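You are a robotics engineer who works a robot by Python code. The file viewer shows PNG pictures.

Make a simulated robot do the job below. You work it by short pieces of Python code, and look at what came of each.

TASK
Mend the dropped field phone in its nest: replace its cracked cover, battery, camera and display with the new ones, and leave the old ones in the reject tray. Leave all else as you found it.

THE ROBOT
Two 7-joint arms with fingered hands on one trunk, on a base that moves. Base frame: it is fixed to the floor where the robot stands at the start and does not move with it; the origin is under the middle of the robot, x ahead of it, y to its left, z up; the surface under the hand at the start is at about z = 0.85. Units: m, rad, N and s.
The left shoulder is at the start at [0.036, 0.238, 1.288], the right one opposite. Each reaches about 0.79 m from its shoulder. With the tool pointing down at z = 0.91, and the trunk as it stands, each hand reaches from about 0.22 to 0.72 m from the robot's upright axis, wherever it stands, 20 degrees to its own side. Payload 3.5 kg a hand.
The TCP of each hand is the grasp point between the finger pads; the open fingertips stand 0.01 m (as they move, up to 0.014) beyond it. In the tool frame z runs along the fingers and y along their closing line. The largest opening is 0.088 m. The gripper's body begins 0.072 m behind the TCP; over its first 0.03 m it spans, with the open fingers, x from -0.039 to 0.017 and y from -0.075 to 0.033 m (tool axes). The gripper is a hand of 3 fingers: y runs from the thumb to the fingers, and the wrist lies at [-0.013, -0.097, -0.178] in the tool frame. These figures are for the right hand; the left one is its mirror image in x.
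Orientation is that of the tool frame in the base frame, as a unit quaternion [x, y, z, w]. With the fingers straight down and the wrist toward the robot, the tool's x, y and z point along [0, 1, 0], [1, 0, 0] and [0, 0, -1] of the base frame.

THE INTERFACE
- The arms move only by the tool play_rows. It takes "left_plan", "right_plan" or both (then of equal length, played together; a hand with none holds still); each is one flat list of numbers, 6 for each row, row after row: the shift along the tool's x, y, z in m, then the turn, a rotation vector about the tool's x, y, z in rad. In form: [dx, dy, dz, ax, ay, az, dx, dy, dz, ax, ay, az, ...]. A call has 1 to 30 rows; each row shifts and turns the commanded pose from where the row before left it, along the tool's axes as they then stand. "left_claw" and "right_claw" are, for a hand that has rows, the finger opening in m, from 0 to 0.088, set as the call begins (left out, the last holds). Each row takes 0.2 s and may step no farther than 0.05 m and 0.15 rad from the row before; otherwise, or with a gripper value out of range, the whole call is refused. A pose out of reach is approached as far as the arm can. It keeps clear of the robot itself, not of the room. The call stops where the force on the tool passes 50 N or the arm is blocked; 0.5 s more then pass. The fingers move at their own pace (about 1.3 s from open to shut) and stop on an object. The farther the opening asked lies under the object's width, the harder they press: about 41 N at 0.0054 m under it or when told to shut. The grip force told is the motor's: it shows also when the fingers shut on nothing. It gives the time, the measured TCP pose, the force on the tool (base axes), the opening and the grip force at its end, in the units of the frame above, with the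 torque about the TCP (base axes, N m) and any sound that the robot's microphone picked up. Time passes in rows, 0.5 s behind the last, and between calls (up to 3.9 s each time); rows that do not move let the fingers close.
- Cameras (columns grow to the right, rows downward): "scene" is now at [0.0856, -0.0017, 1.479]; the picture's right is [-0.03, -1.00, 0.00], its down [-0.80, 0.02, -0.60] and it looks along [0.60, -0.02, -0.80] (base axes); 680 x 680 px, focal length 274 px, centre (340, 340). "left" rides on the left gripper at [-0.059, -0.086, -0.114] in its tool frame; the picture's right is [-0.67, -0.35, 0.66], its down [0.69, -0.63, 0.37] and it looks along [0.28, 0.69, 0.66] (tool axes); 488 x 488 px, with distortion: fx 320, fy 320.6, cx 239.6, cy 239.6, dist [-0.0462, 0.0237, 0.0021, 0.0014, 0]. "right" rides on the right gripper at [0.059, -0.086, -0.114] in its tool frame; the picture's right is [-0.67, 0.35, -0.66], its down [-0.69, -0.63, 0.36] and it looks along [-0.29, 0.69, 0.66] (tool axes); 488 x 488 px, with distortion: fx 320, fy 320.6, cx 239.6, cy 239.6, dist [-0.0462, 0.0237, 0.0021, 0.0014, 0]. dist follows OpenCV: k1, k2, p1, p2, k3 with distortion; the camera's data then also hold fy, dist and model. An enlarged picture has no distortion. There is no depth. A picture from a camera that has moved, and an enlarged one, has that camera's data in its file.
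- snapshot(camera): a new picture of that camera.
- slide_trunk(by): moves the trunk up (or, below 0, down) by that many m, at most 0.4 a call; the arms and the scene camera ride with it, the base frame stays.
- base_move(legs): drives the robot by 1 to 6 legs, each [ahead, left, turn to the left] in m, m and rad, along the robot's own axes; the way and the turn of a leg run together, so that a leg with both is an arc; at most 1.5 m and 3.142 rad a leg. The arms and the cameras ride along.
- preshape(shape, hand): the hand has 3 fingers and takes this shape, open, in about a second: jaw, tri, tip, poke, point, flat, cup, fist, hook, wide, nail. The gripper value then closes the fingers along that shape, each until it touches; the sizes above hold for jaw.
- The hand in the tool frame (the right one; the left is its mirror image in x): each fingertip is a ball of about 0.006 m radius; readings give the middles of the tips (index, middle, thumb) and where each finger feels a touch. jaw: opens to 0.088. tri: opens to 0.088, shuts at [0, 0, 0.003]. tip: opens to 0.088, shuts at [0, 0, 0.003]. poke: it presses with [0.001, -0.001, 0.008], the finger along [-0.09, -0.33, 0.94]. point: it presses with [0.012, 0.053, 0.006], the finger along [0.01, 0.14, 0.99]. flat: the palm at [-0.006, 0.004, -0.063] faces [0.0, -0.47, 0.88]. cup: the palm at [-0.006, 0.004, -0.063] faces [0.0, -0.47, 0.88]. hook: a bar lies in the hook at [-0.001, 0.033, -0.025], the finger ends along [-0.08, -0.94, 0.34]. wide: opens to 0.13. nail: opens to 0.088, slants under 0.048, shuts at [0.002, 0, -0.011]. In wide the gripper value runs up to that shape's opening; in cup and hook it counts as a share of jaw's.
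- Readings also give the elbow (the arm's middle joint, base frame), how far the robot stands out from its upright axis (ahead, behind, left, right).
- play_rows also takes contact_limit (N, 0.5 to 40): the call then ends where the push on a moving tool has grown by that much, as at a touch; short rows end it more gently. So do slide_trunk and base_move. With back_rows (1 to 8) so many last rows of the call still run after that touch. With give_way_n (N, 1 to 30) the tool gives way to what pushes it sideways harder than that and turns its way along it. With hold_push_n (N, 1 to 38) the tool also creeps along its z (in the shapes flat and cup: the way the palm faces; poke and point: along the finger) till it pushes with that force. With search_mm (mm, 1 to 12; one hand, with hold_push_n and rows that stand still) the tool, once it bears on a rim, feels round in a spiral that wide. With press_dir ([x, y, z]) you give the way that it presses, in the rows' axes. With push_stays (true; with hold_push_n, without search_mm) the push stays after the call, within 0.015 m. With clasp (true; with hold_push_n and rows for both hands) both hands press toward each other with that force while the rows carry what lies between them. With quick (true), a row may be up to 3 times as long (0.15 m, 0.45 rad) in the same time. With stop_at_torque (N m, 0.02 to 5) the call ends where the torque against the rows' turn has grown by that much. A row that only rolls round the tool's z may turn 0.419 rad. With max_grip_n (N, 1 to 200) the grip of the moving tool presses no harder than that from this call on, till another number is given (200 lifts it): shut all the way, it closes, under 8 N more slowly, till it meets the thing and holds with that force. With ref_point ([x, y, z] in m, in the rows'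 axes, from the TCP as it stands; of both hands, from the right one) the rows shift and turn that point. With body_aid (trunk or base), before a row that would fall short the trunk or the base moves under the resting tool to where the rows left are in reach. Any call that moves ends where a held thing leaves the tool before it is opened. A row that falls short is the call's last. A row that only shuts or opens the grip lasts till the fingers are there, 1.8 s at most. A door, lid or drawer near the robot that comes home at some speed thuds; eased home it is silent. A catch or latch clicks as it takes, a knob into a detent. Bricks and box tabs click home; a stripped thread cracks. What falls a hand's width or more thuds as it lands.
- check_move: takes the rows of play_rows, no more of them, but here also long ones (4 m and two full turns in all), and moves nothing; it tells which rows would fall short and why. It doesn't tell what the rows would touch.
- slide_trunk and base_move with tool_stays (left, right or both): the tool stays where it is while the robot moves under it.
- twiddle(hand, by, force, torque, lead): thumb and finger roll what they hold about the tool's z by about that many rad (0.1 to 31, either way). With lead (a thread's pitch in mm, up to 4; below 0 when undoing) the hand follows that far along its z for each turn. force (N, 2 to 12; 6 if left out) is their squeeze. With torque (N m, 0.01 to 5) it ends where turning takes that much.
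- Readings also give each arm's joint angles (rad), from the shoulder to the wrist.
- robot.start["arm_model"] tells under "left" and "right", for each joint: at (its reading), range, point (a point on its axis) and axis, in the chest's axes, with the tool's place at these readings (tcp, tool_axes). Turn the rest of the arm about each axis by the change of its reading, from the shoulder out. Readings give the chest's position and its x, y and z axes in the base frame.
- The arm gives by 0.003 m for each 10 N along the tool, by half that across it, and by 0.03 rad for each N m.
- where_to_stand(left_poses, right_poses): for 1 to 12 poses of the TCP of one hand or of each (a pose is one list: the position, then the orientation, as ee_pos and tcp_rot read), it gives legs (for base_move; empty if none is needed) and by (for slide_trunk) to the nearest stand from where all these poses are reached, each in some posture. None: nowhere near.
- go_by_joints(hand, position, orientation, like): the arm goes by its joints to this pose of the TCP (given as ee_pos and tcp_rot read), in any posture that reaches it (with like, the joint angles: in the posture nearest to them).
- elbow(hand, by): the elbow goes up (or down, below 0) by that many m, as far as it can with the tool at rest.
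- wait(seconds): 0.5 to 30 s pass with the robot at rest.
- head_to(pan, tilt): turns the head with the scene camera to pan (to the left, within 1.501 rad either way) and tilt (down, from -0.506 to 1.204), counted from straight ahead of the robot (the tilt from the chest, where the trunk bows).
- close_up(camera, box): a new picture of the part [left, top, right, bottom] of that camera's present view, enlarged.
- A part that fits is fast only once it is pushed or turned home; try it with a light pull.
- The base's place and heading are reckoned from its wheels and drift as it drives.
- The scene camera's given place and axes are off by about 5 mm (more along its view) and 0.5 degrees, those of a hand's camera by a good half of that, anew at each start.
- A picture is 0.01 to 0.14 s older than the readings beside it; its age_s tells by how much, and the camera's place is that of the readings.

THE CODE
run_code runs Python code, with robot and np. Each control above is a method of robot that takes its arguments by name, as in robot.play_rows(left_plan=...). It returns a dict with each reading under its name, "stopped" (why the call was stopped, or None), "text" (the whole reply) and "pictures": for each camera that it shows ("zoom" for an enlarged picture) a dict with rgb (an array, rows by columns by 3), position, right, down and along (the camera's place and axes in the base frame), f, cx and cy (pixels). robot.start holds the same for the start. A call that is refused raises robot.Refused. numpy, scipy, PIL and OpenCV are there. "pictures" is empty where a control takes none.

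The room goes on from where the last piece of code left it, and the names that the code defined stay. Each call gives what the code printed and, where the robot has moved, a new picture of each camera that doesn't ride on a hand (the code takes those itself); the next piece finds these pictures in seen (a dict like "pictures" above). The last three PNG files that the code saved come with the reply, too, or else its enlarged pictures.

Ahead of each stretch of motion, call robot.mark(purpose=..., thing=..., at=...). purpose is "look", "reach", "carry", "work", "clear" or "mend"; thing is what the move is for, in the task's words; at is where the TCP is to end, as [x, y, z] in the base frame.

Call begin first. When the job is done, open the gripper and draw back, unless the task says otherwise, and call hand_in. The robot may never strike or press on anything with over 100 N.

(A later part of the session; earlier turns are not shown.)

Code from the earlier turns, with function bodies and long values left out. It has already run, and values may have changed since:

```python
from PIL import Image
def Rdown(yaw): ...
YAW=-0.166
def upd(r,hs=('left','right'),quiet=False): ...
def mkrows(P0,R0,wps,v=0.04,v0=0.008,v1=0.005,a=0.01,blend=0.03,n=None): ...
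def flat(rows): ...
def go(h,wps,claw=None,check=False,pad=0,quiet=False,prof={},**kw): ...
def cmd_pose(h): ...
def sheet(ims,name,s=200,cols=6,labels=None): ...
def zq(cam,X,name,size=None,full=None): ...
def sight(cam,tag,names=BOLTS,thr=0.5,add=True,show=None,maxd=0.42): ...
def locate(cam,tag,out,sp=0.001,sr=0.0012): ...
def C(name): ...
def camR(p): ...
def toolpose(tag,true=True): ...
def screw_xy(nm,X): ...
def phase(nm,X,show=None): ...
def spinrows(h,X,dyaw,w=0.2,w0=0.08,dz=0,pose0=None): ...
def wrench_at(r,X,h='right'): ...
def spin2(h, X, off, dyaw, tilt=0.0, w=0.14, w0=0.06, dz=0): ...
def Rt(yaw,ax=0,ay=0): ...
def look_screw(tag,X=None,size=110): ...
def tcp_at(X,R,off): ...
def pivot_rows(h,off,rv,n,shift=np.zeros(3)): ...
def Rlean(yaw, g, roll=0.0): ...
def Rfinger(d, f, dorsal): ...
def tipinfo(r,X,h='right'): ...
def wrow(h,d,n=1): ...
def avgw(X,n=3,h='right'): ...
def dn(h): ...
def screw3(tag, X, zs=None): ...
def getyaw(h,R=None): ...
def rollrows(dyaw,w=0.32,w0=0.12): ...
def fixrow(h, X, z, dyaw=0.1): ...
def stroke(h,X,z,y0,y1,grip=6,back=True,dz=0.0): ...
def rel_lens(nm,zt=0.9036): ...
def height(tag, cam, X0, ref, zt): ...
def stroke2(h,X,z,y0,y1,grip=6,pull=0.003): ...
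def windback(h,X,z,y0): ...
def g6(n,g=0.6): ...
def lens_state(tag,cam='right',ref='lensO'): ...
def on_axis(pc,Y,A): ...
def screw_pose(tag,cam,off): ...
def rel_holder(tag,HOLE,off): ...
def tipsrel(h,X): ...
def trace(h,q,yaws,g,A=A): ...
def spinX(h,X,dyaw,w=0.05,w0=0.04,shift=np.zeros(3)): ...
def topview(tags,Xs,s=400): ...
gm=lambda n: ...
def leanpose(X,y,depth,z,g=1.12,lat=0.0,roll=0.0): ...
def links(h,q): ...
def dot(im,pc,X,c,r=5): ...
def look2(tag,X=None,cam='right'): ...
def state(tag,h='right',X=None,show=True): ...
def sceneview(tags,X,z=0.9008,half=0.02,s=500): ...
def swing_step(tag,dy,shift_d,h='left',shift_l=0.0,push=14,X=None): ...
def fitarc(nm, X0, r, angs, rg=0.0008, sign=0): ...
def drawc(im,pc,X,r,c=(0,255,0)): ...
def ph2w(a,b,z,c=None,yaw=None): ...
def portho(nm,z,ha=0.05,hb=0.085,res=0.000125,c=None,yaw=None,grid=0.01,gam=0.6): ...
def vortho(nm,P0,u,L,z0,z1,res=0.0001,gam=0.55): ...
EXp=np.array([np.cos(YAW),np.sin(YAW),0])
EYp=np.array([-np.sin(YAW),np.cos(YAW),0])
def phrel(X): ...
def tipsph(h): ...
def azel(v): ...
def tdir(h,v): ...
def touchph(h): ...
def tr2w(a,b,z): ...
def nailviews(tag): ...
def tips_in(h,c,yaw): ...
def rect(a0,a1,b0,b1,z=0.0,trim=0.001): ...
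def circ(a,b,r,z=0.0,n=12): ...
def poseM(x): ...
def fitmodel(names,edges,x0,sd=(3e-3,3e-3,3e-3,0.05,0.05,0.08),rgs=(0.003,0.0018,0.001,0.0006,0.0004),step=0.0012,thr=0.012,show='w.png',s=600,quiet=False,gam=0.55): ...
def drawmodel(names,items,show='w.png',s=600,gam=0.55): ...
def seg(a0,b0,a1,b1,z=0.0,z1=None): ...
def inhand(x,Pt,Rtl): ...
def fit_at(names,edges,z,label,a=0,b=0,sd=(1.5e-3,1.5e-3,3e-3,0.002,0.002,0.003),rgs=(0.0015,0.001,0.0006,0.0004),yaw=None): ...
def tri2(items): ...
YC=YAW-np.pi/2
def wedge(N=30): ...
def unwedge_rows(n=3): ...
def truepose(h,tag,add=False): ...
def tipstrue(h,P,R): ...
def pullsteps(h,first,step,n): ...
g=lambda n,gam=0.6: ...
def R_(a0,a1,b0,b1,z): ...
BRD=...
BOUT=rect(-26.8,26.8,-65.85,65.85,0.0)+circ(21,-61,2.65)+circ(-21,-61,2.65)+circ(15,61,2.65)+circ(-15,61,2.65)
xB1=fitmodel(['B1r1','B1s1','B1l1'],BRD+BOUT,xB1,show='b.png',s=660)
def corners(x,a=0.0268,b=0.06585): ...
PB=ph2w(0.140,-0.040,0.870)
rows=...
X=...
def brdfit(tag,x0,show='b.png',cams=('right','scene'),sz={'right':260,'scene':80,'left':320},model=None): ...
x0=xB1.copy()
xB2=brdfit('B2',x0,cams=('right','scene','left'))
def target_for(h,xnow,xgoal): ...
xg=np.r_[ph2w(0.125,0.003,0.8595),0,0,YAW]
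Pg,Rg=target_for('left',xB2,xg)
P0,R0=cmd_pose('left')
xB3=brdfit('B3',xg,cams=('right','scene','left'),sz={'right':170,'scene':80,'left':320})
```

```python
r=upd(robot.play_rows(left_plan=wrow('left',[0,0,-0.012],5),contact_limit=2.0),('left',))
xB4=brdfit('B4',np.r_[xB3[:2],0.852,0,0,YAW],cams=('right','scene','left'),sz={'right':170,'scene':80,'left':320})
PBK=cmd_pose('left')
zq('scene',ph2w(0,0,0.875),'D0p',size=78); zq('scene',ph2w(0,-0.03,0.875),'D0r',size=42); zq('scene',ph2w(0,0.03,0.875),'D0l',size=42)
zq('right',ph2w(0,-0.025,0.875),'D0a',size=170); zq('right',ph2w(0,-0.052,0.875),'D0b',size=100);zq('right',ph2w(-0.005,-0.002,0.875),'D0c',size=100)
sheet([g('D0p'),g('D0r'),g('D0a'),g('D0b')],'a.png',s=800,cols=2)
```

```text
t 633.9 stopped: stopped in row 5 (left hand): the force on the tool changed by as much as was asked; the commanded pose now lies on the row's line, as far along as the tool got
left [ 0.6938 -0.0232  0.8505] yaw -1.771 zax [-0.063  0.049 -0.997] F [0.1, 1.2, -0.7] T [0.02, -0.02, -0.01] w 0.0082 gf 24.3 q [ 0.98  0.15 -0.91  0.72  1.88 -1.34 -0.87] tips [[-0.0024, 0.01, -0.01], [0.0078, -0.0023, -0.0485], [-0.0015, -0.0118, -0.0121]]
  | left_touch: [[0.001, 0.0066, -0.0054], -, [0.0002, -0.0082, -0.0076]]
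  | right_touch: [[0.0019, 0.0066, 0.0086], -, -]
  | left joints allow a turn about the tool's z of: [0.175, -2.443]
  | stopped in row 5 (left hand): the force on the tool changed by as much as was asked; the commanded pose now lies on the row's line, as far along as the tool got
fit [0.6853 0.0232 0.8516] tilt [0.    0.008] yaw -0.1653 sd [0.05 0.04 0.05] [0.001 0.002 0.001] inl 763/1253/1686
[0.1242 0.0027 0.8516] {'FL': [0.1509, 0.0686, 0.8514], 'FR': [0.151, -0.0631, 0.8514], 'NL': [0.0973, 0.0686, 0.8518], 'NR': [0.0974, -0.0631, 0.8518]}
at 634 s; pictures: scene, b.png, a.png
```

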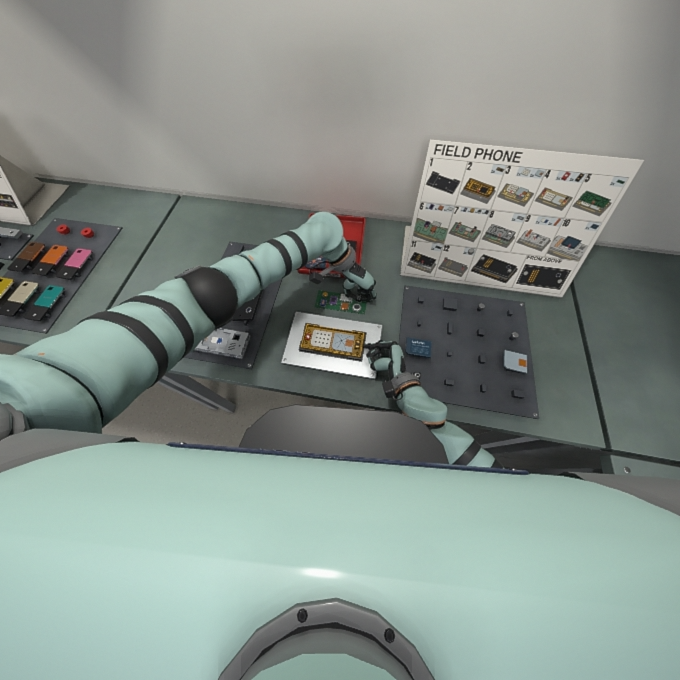

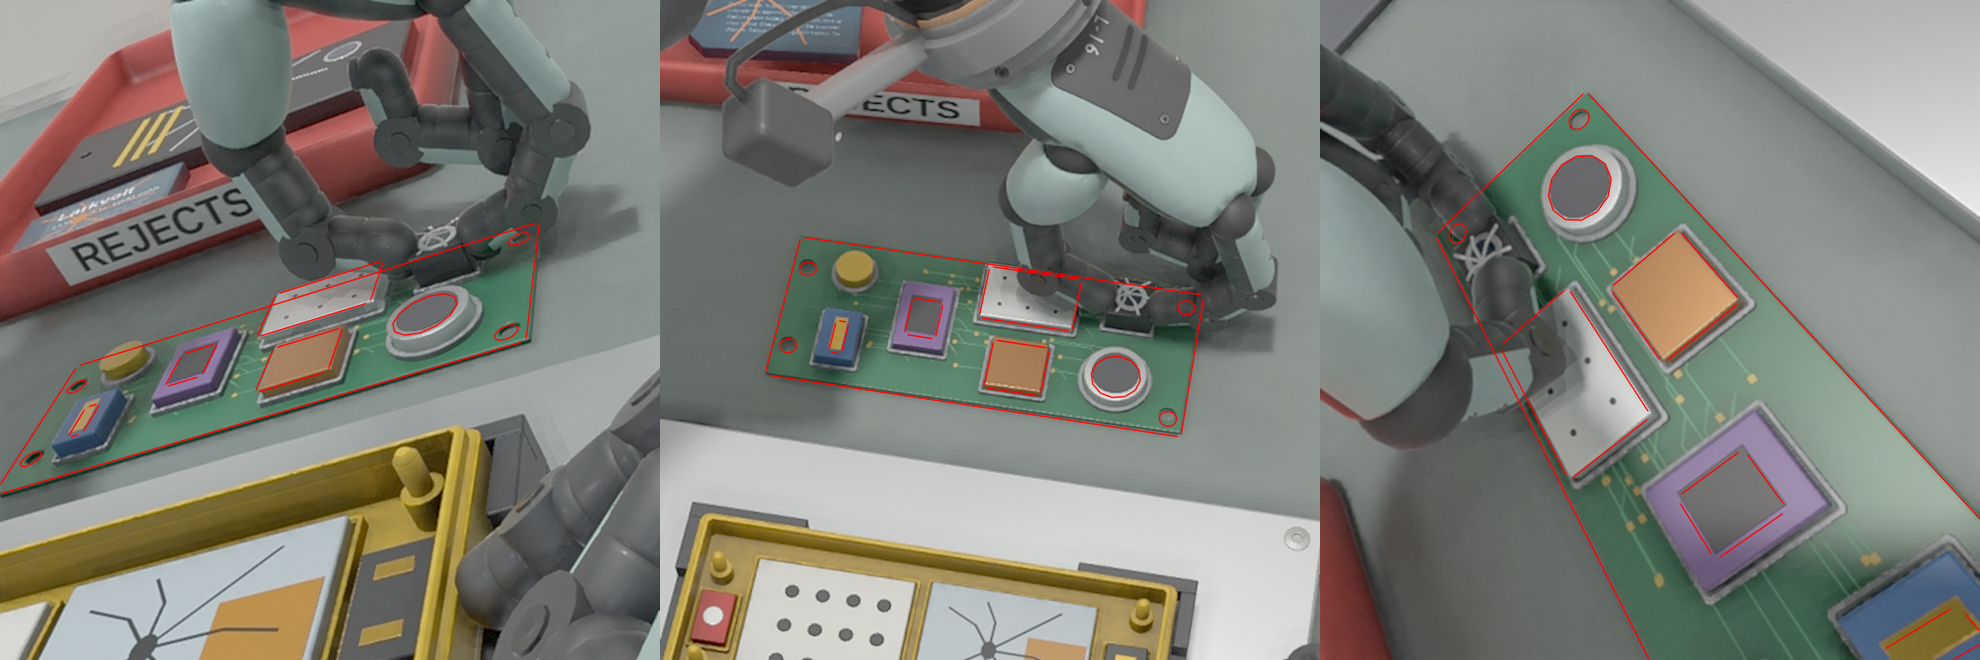

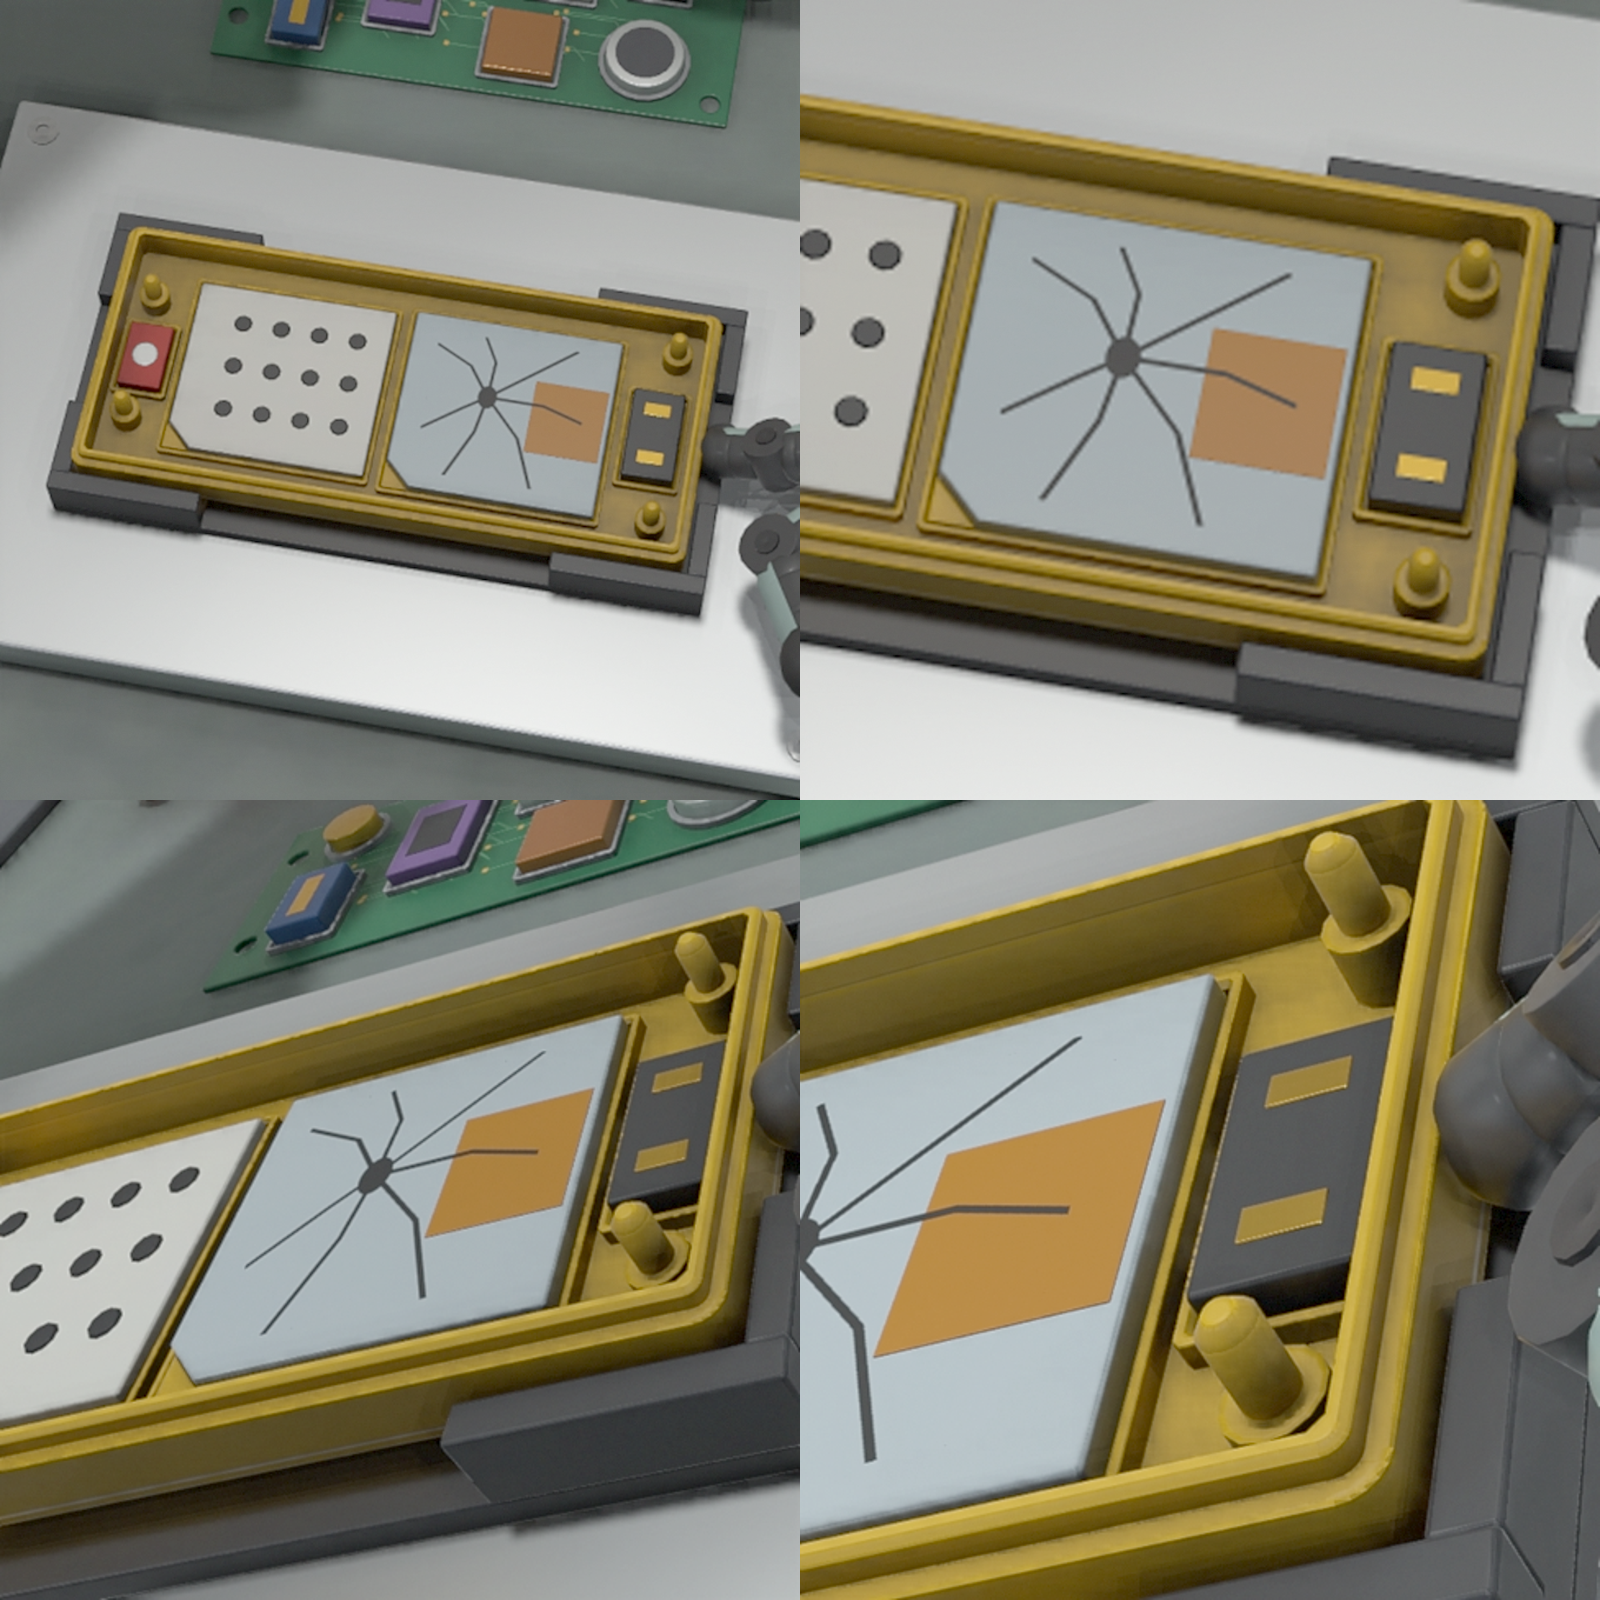

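```python
for n,it in {'dFR':[('D0r',(570,262)),('D0a',(622,215)),('D0b',(412,175))],'crack':[('D0r',(322,357)),('D0a',(376,375))],'tabNL':[('D0r',(390,457)),('D0a',(426,437)),('D0b',(75,556))],'tabFR':[('D0r',(547,351)),('D0a',(592,290)),('D0b',(364,301))],'earF':[('D0r',(635,380)),('D0b',(508,281))],'earN':[('D0r',(621,468)),('D0b',(481,416))],'key':[('D0r',(85,255)),('D0a',(183,379))],'frFR':[('D0r',(581,260)),('D0b',(443,174))],'pinF':[('D0r',(676,248)),('D0b',(532,42))],'pinN':[('D0r',(626,556)),('D0b',(436,508))]}.items():
    X,res=tri2([(a,b,800) for a,b in it]); print(n,phrel(X).round(4),res)
c=ph2w(0,-0.025,0)
Image.fromarray(np.vstack([portho('D0r',0.875,ha=0.034,hb=0.045,res=0.00007,c=c,grid=0.005),portho('D0a',0.875,ha=0.034,hb=0.045,res=0.00007,c=c,grid=0.005)])).save('a.png')
```

```text
dFR [ 0.0228 -0.0481  0.8751] [0.4, 0.3, 0.2]
crack [ 0.0042 -0.0196  0.8754] [0.3, 0.3]
tabNL [-0.0077 -0.0302  0.8753] [0.3, 0.2, 0.1]
tabFR [ 0.0098 -0.047   0.8754] [0.3, 0.1, 0.2]
earF [ 0.0076 -0.0584  0.8758] [0.3, 0.3]
earN [-0.0045 -0.0585  0.8758] [0.3, 0.3]
key [0.013  0.0123 0.8751] [0.2, 0.2]
frFR [ 0.0242 -0.0493  0.8733] [0.4, 0.4]
pinF [ 0.0229 -0.0611  0.8833] [0.5, 0.5]
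pinN [-0.0188 -0.0612  0.8826] [0.6, 0.6]
at 634 s; pictures: a.png
```

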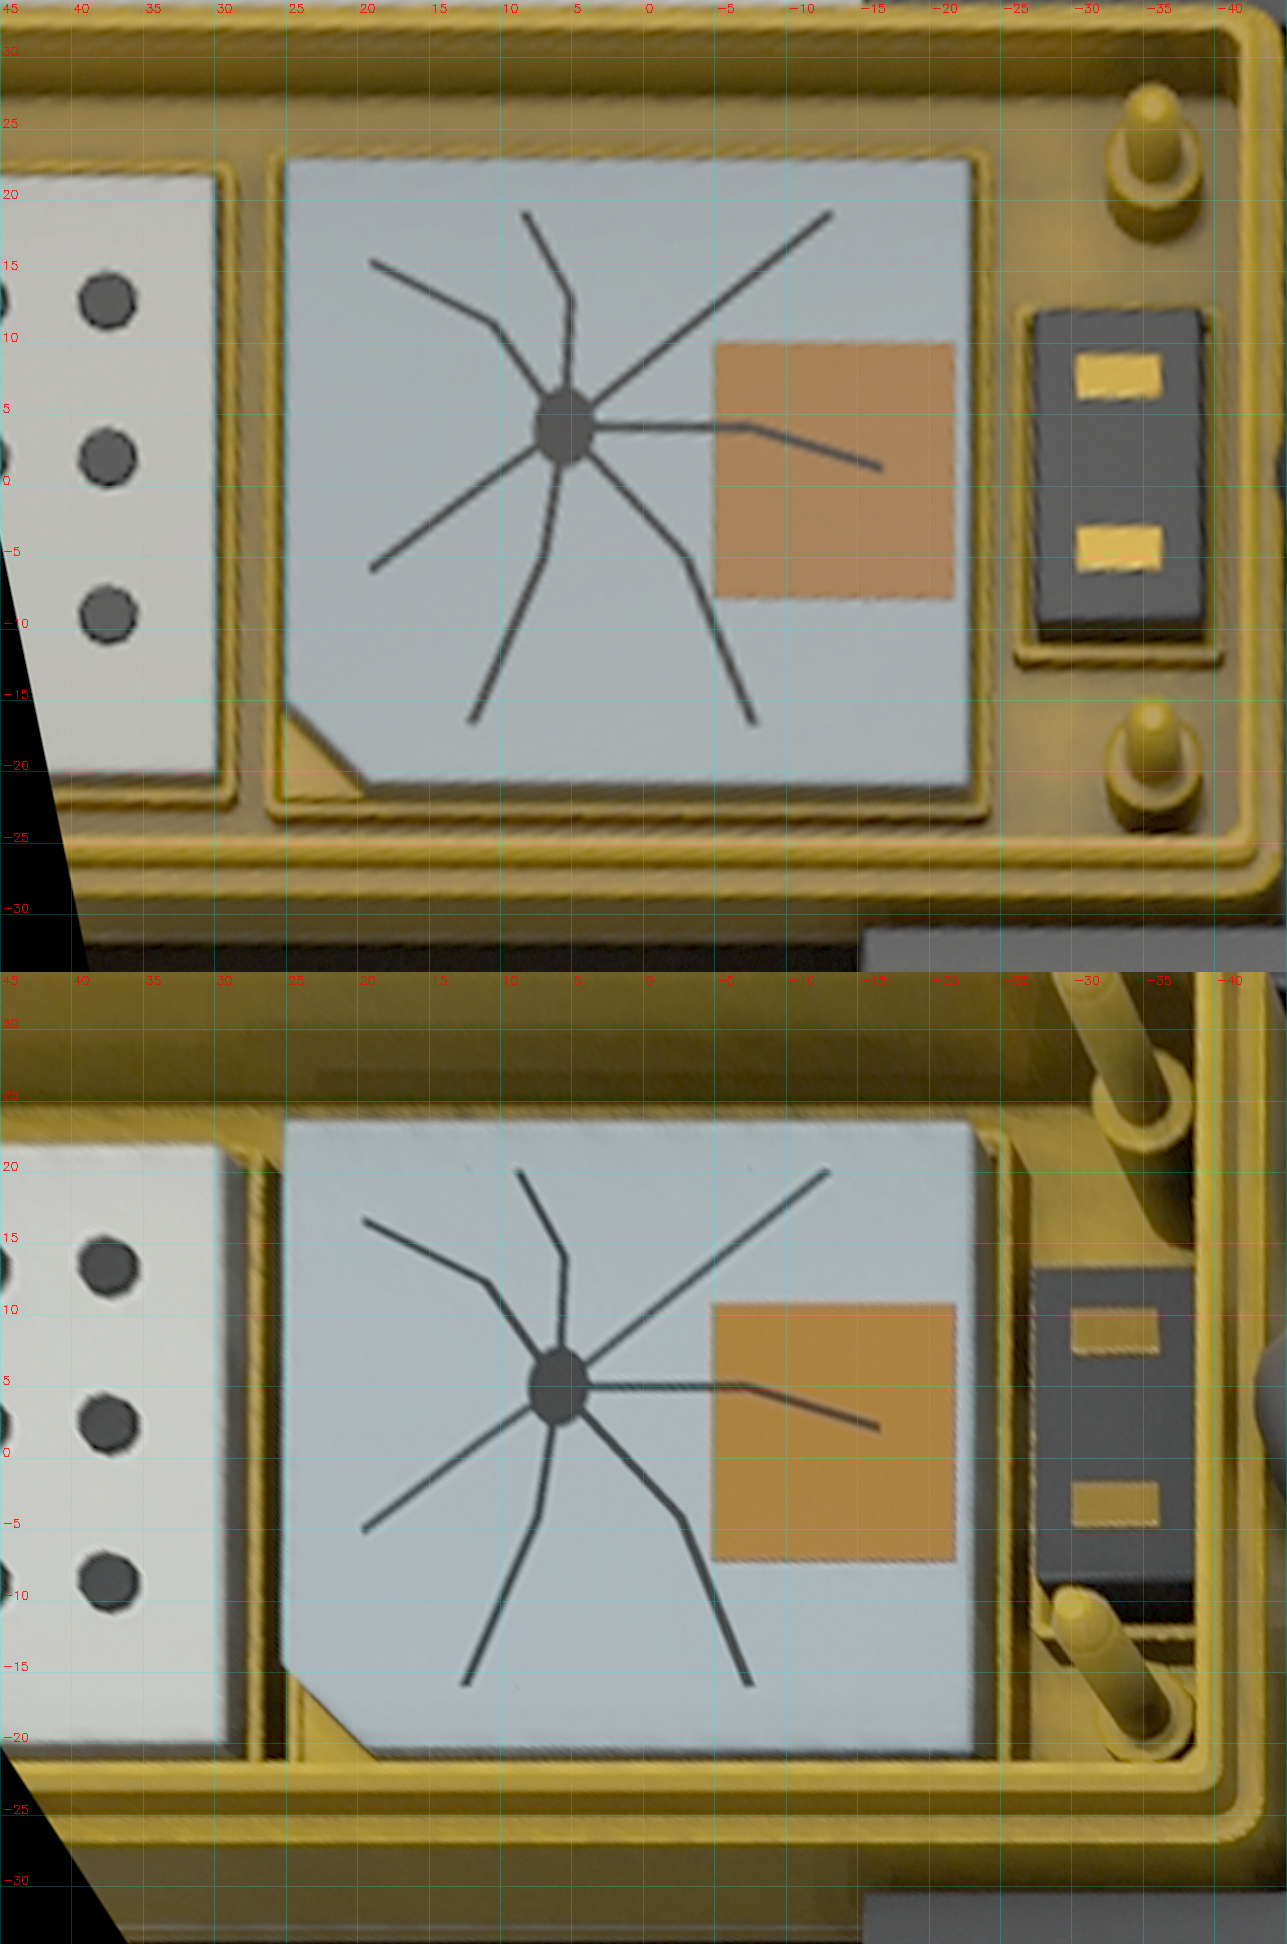

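```python
robot.mark(purpose='clear',thing='circuit board',at=[float(x) for x in PBK[0]+[0,0,0.02]])
r=upd(robot.play_rows(left_plan=[0.]*6+wrow('left',[0,0,0.004],1)+wrow('left',[0,0,0.016],2),left_claw=0.0145),('left',),True)
DC=ph2w(0.001,-0.024,0.8752)
Pd=ph2w(0.0165,-0.024,0.8815)
robot.mark(purpose='reach',thing='old display',at=[float(x) for x in ph2w(0.0165,-0.024,0.870)])
P0,R0=cmd_pose('left')
r=go('left',[(np.r_[(P0+0.15*(Pd-P0))[:2],0.900],Rdown(YC)),(np.r_[Pd[:2],0.900],Rdown(YC)),(Pd,Rdown(YC))],claw=0.046,prof=dict(v=0.035,v0=0.01,v1=0.004,a=0.01,blend=0.02))
P,R=truepose('left','D1'); print(tipstrue('left',P,R),tipsph('left'))
def dview(tag,a=0.017,z=0.880):
    zq('right',ph2w(a,-0.050,z),tag+'i',size=82); zq('right',ph2w(a,0.002,z),tag+'t',size=82); zq('left',ph2w(a,-0.050,z),tag+'li',size=82); zq('left',ph2w(a,0.002,z),tag+'lt',size=82); zq('scene',ph2w(a-0.01,-0.024,z),tag+'s',size=45)
    sheet([g(tag+k,0.5) for k in ['t','i','s','lt','li']],'w.png',s=600,cols=3)
dview('D1',z=0.885)
```

```text
t 637.9 stopped: None
left [0.5745 0.0134 0.883 ] yaw -1.737 zax [ 0.002  0.002 -1.   ] F [0.4, 0.0, 0.0] T [0.0, 0.02, 0.01] w 0.0459 gf 0.0 q [ 0.7   0.55 -1.01  1.7   1.58 -1.22 -0.36] tips [[0.0008, 0.0289, -0.011], [0.008, -0.0034, -0.0396], [0.0006, -0.0294, -0.0116]]
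  | right_touch: [[0.0024, 0.0063, 0.0096], -, -]
  | left joints allow a turn about the tool's z of: [3.84, -2.094]
D1 left 2 bolts; true TCP (phone frame) [ 0.0158 -0.0262  0.8825] cmd [ 0.0165 -0.0242  0.881 ]
[[ 0.0166 -0.0551  0.8935]
 [ 0.0237 -0.0228  0.9221]
 [ 0.0163  0.0032  0.8941]] [[ 0.0173 -0.0542  0.8939]
 [ 0.0245 -0.022   0.9226]
 [ 0.0171  0.0041  0.8947]]
at 638 s; pictures: scene, w.png
```

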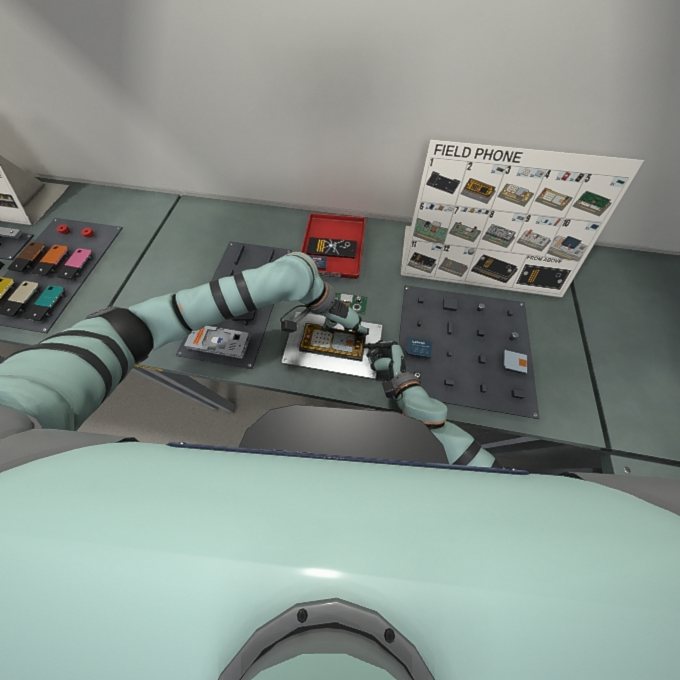

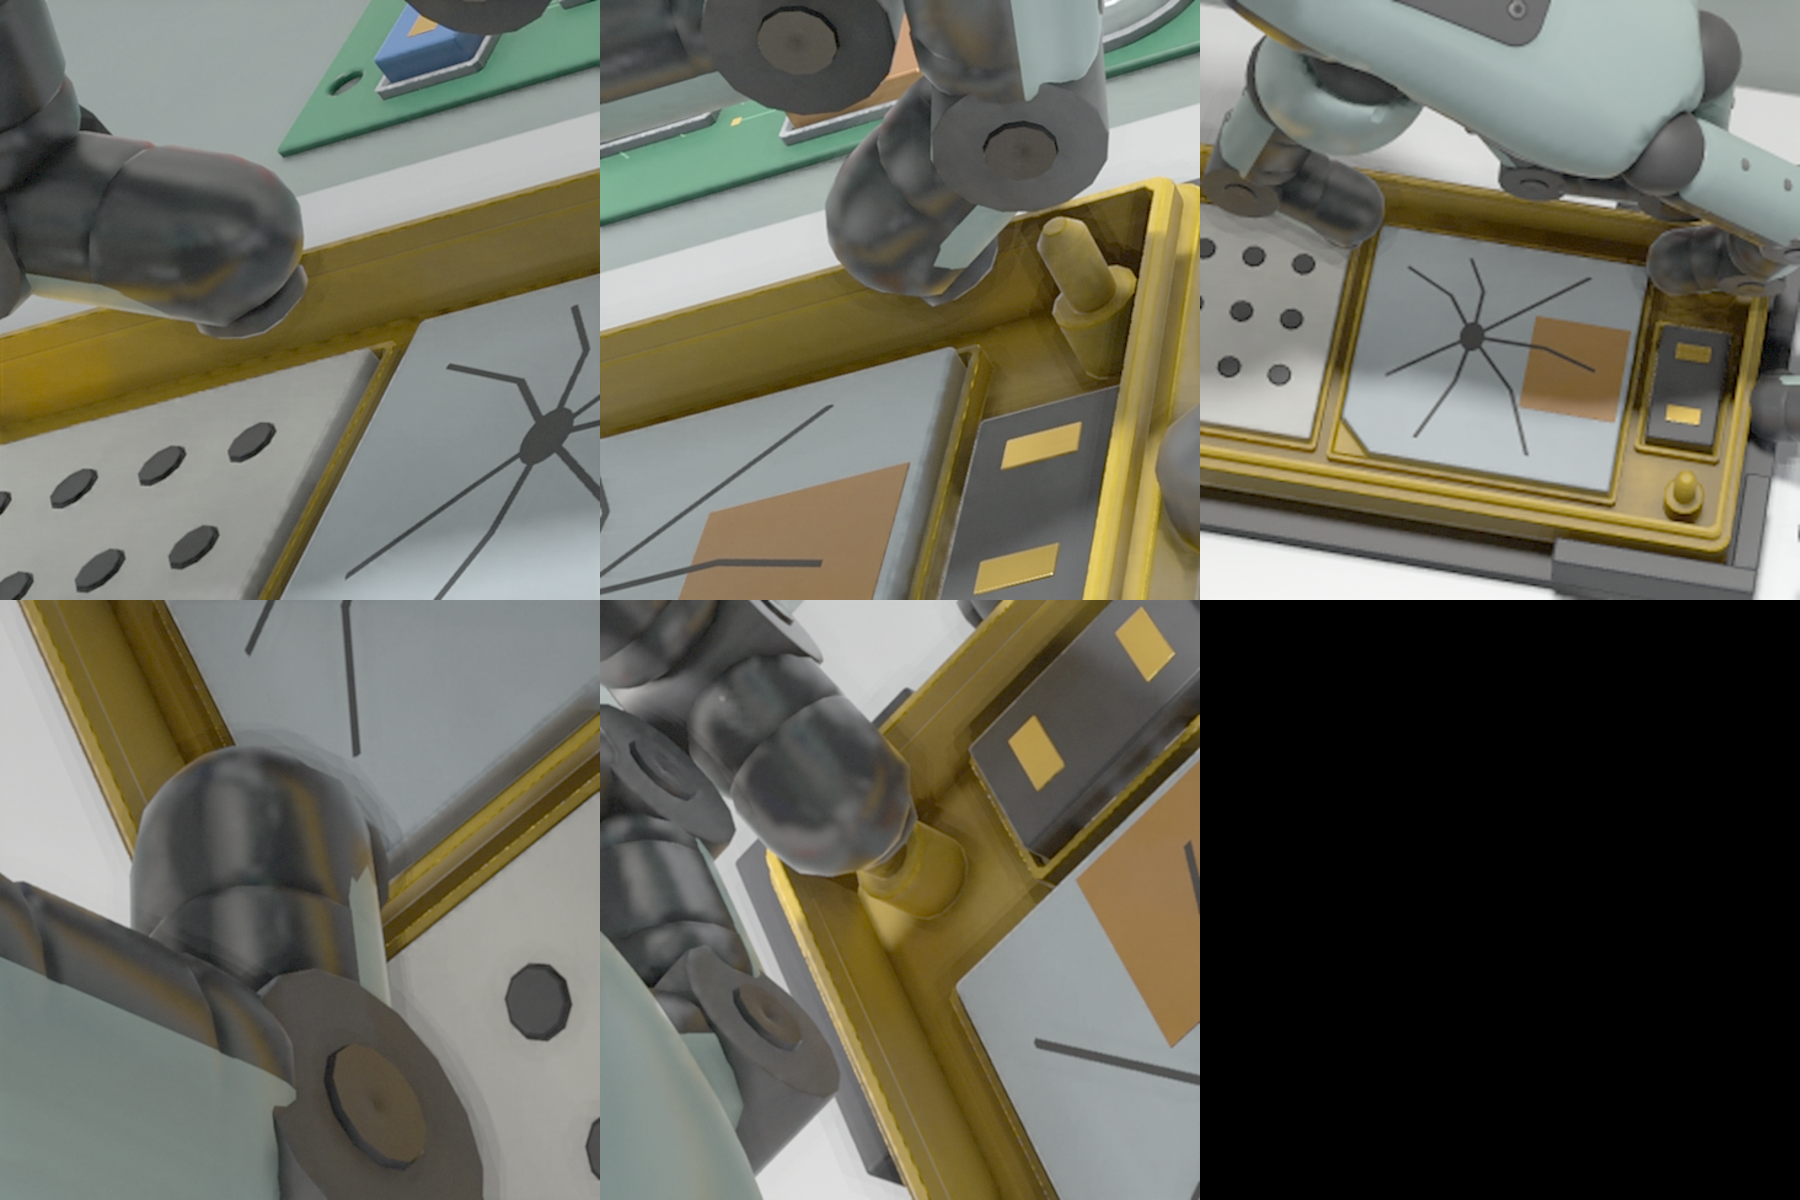

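```python
r=upd(robot.play_rows(left_plan=wrow('left',0.0021*EYp-0.0003*EXp+[0,0,-0.006],2)+wrow('left',[0,0,-0.009],5),contact_limit=3.0),('left',))
P,R=truepose('left','D2'); print(tipstrue('left',P,R),tipsph('left'),touchph('left'))
dview('D2',z=0.878)
```

```text
t 639.8 stopped: stopped in row 7 (left hand): the force on the tool changed by as much as was asked; the commanded pose now lies on the row's line, as far along as the tool got
left [0.5742 0.0179 0.8717] yaw -1.737 zax [ 0.002  0.002 -1.   ] F [-0.7, 0.3, 1.4] T [0.04, 0.01, -0.04] w 0.0457 gf 0.1 q [ 0.68  0.55 -1.01  1.67  1.57 -1.2  -0.39] tips [[0.0008, 0.0289, -0.011], [0.008, -0.0034, -0.0396], [-0.0004, -0.0291, -0.011]]
  | left_touch: [[0.0048, 0.0382, -0.0118], -, [0.0038, -0.0277, -0.0041]]
  | right_touch: [[0.0024, 0.0065, 0.0094], -, -]
  | left joints allow a turn about the tool's z of: [3.84, -2.094]
  | stopped in row 7 (left hand): the force on the tool changed by as much as was asked; the commanded pose now lies on the row's line, as far along as the tool got
D2 left 2 bolts; true TCP (phone frame) [ 0.0152 -0.0222  0.8715] cmd [ 0.016  -0.0222  0.87  ]
[[ 0.016  -0.0511  0.8825]
 [ 0.0231 -0.0189  0.9112]
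 [ 0.0148  0.0069  0.8826]] [[ 0.0163 -0.0498  0.8826]
 [ 0.0234 -0.0176  0.9113]
 [ 0.0151  0.0082  0.8828]] [array([ 0.0203, -0.0591,  0.8834]), None, array([0.0193, 0.0068, 0.8759])]
at 640 s; pictures: scene, w.png
```

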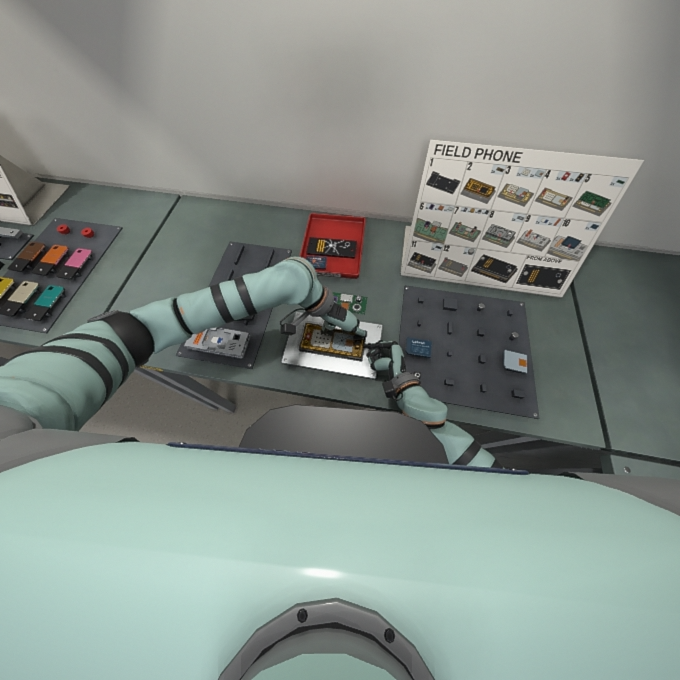

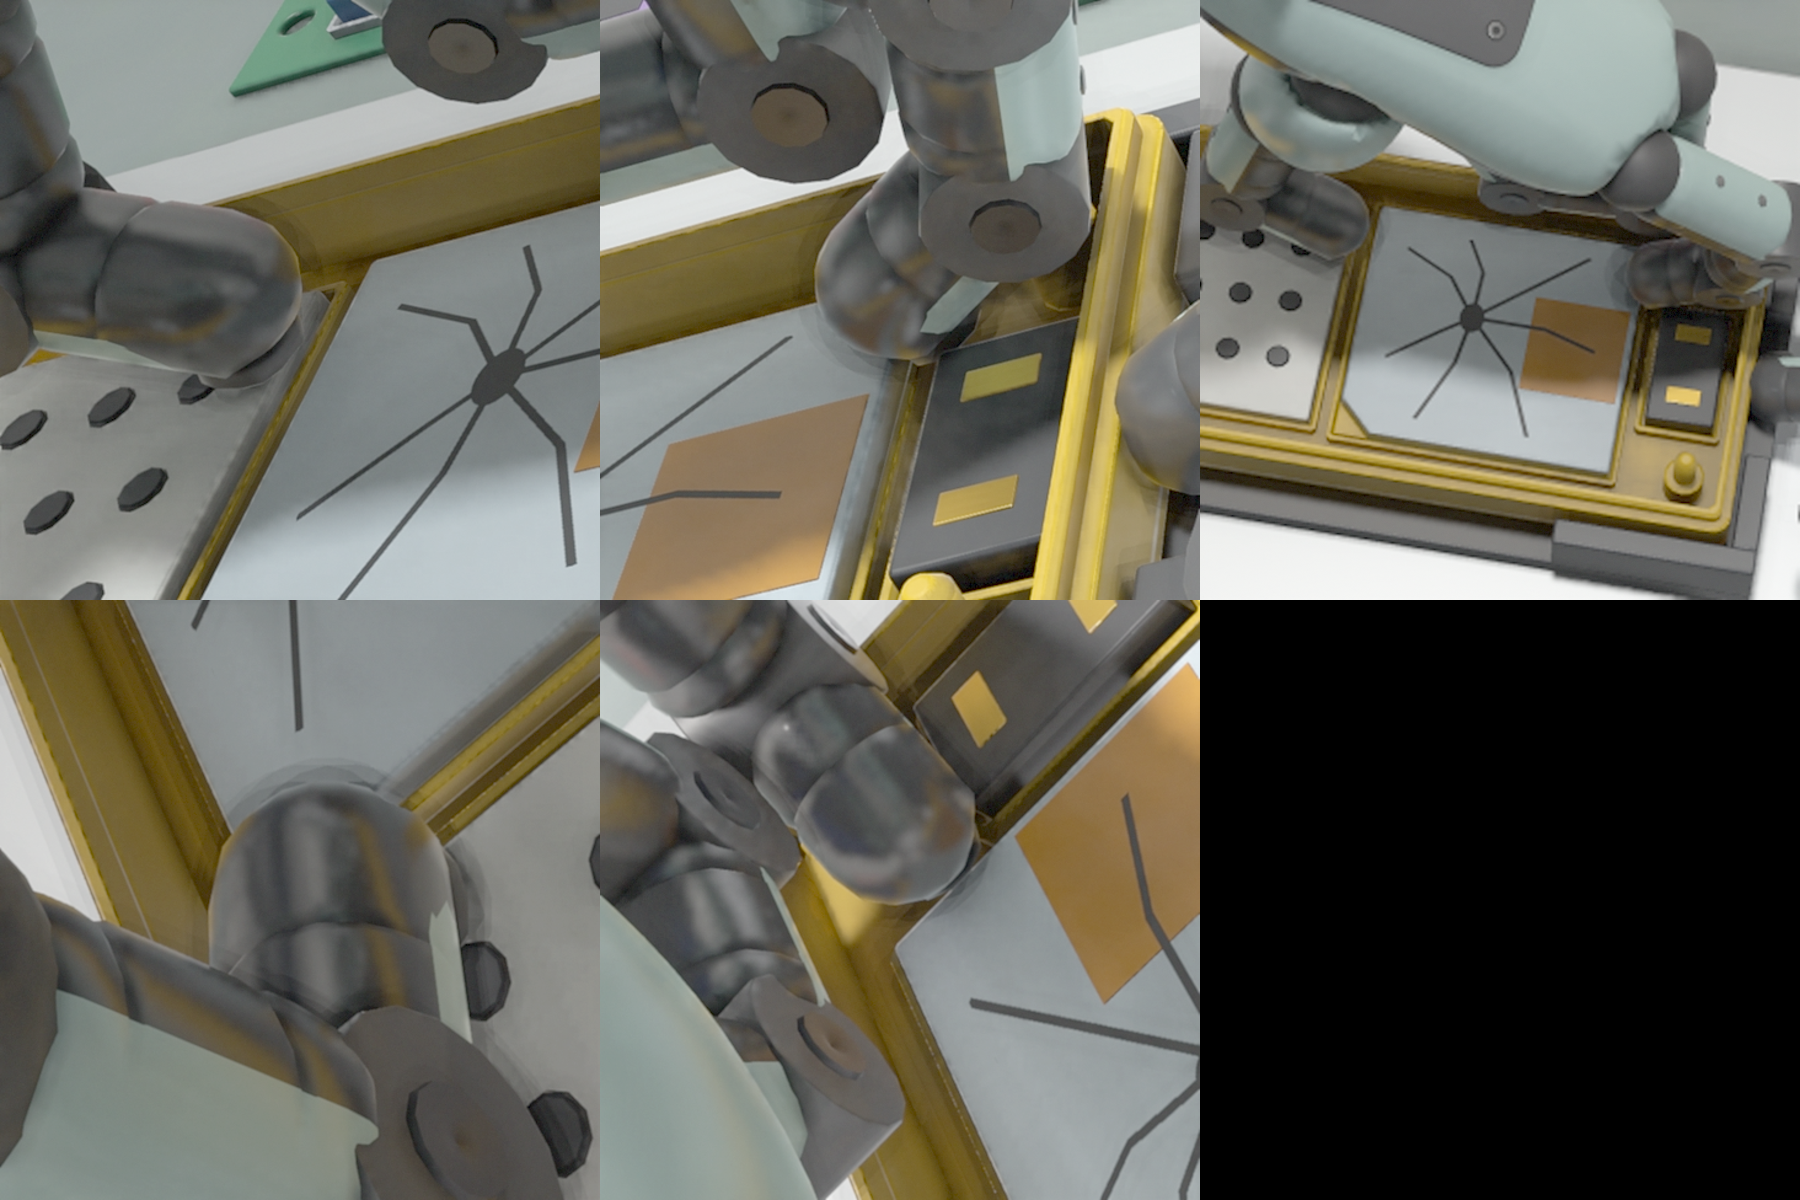

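```python
r=upd(robot.play_rows(left_plan=wrow('left',-0.0018*EYp-0.0014*EXp,2)+[0.]*12,hold_push_n=4),('left',))
P,R=truepose('left','D3'); print(tipstrue('left',P,R),tipsph('left'),touchph('left'))
dview('D3',z=0.878)
```

```text
t 641.1 stopped: None
left [0.572  0.0153 0.8724] yaw -1.737 zax [ 0.004  0.004 -1.   ] F [1.7, 0.1, 4.7] T [0.04, 0.01, 0.0] w 0.0461 gf 0.1 q [ 0.68  0.54 -1.02  1.67  1.56 -1.2  -0.39] tips [[0.0008, 0.0289, -0.011], [0.008, -0.0034, -0.0396], [-0.0002, -0.0305, -0.011]]
  | left_mean force: [1.67, 0.53, 4.3]
  | left_touch: [[-0.0032, 0.0291, -0.0058], -, [0.0029, -0.0284, -0.0038]]
  | right_mean force: [-8.01, -27.86, 10.14]
  | right_touch: [[0.002, 0.0064, 0.0089], -, -]
  | left joints allow a turn about the tool's z of: [3.84, -1.92]
D3 left 2 bolts; true TCP (phone frame) [ 0.0146 -0.0231  0.8719] cmd [ 0.0137 -0.0236  0.87  ]
[[ 0.0153 -0.052   0.8828]
 [ 0.0224 -0.0198  0.9115]
 [ 0.0143  0.0074  0.883 ]] [[ 0.0145 -0.0528  0.8833]
 [ 0.0216 -0.0206  0.912 ]
 [ 0.0135  0.0066  0.8835]] [array([ 0.0105, -0.0529,  0.8781]), None, array([0.0166, 0.0046, 0.8763])]
at 641 s; pictures: scene, w.png
```

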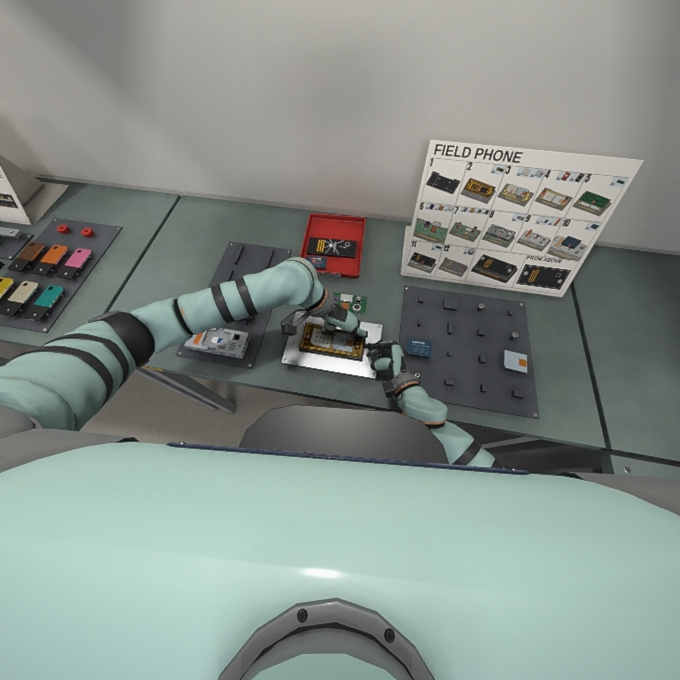

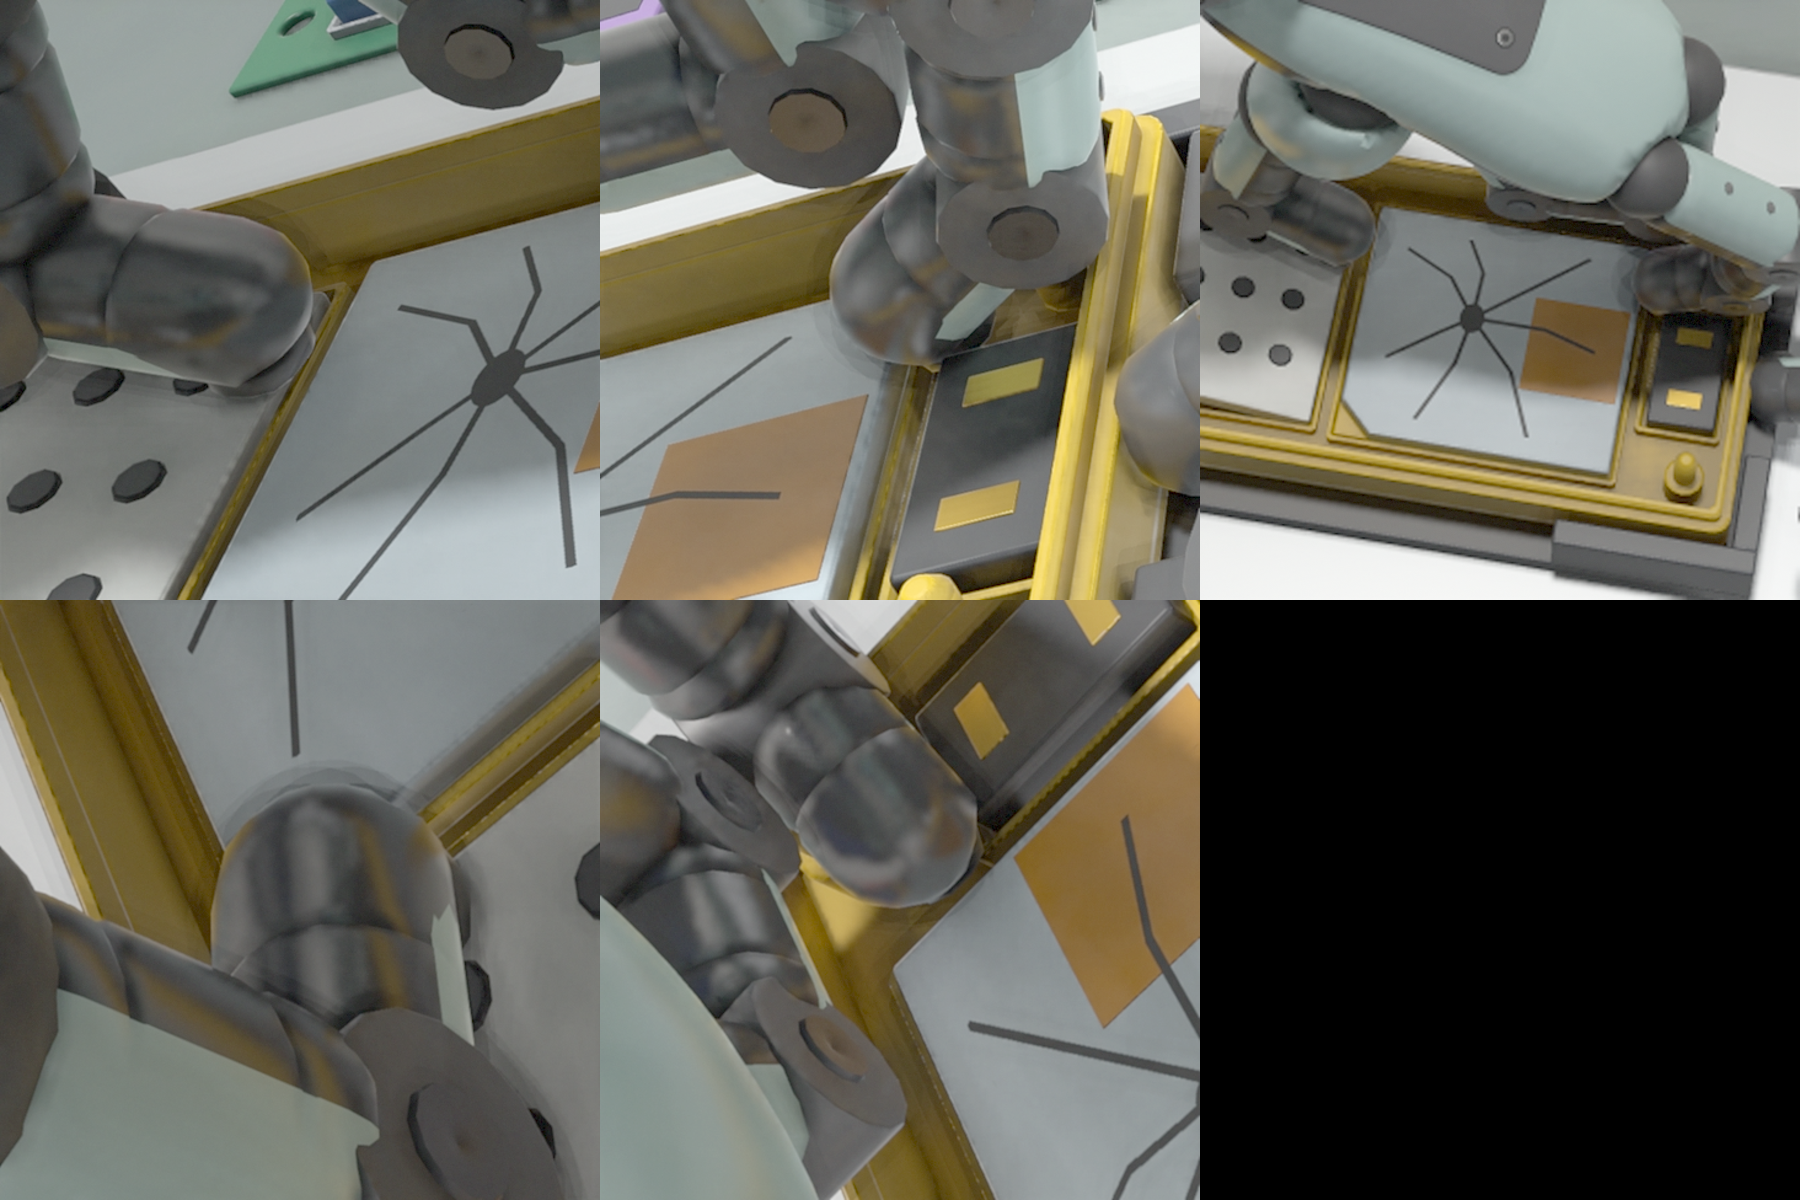

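```python
robot.mark(purpose='work',thing='old display',at=[float(x) for x in ph2w(0.015,-0.024,0.870)])
r=upd(robot.play_rows(left_plan=wrow('left',0.0012*EXp,1)+[0.]*30,left_claw=0.0,max_grip_n=5,hold_push_n=5),('left',))
P,R=truepose('left','D4'); print(tipstrue('left',P,R),tipsph('left'),touchph('left'))
dview('D4',z=0.878)
```

```text
t 642.9 stopped: None
left [0.5725 0.0153 0.8719] yaw -1.735 zax [ 0.004 -0.    -1.   ] F [1.1, 0.1, 6.7] T [-0.03, 0.01, -0.01] w 0.042 gf 5.0 q [ 0.68  0.54 -1.02  1.67  1.57 -1.2  -0.4 ] tips [[-0.0009, 0.0267, -0.0106], [0.0076, -0.0027, -0.0473], [-0.0017, -0.027, -0.0118]]
  | left_mean force: [0.63, 0.28, 4.45]
  | left_touch: [[0.0025, 0.0261, -0.0049], -, [0.0022, -0.0233, -0.005]]
  | right_mean force: [-8.3, -27.55, 9.84]
  | right_touch: [[0.0021, 0.006, 0.0093], -, -]
  | left joints allow a turn about the tool's z of: [3.84, -1.92]
D4 left 2 bolts; true TCP (phone frame) [ 0.0148 -0.0242  0.8704] cmd [ 0.015  -0.0235  0.868 ]
[[ 0.0138 -0.0509  0.881 ]
 [ 0.0221 -0.0214  0.9177]
 [ 0.013   0.0028  0.8821]] [[ 0.0134 -0.0504  0.8825]
 [ 0.0217 -0.021   0.9192]
 [ 0.0124  0.0033  0.8837]] [array([ 0.0168, -0.0498,  0.8768]), None, array([ 0.0164, -0.0004,  0.8769])]
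at 643 s; pictures: scene, w.png
```

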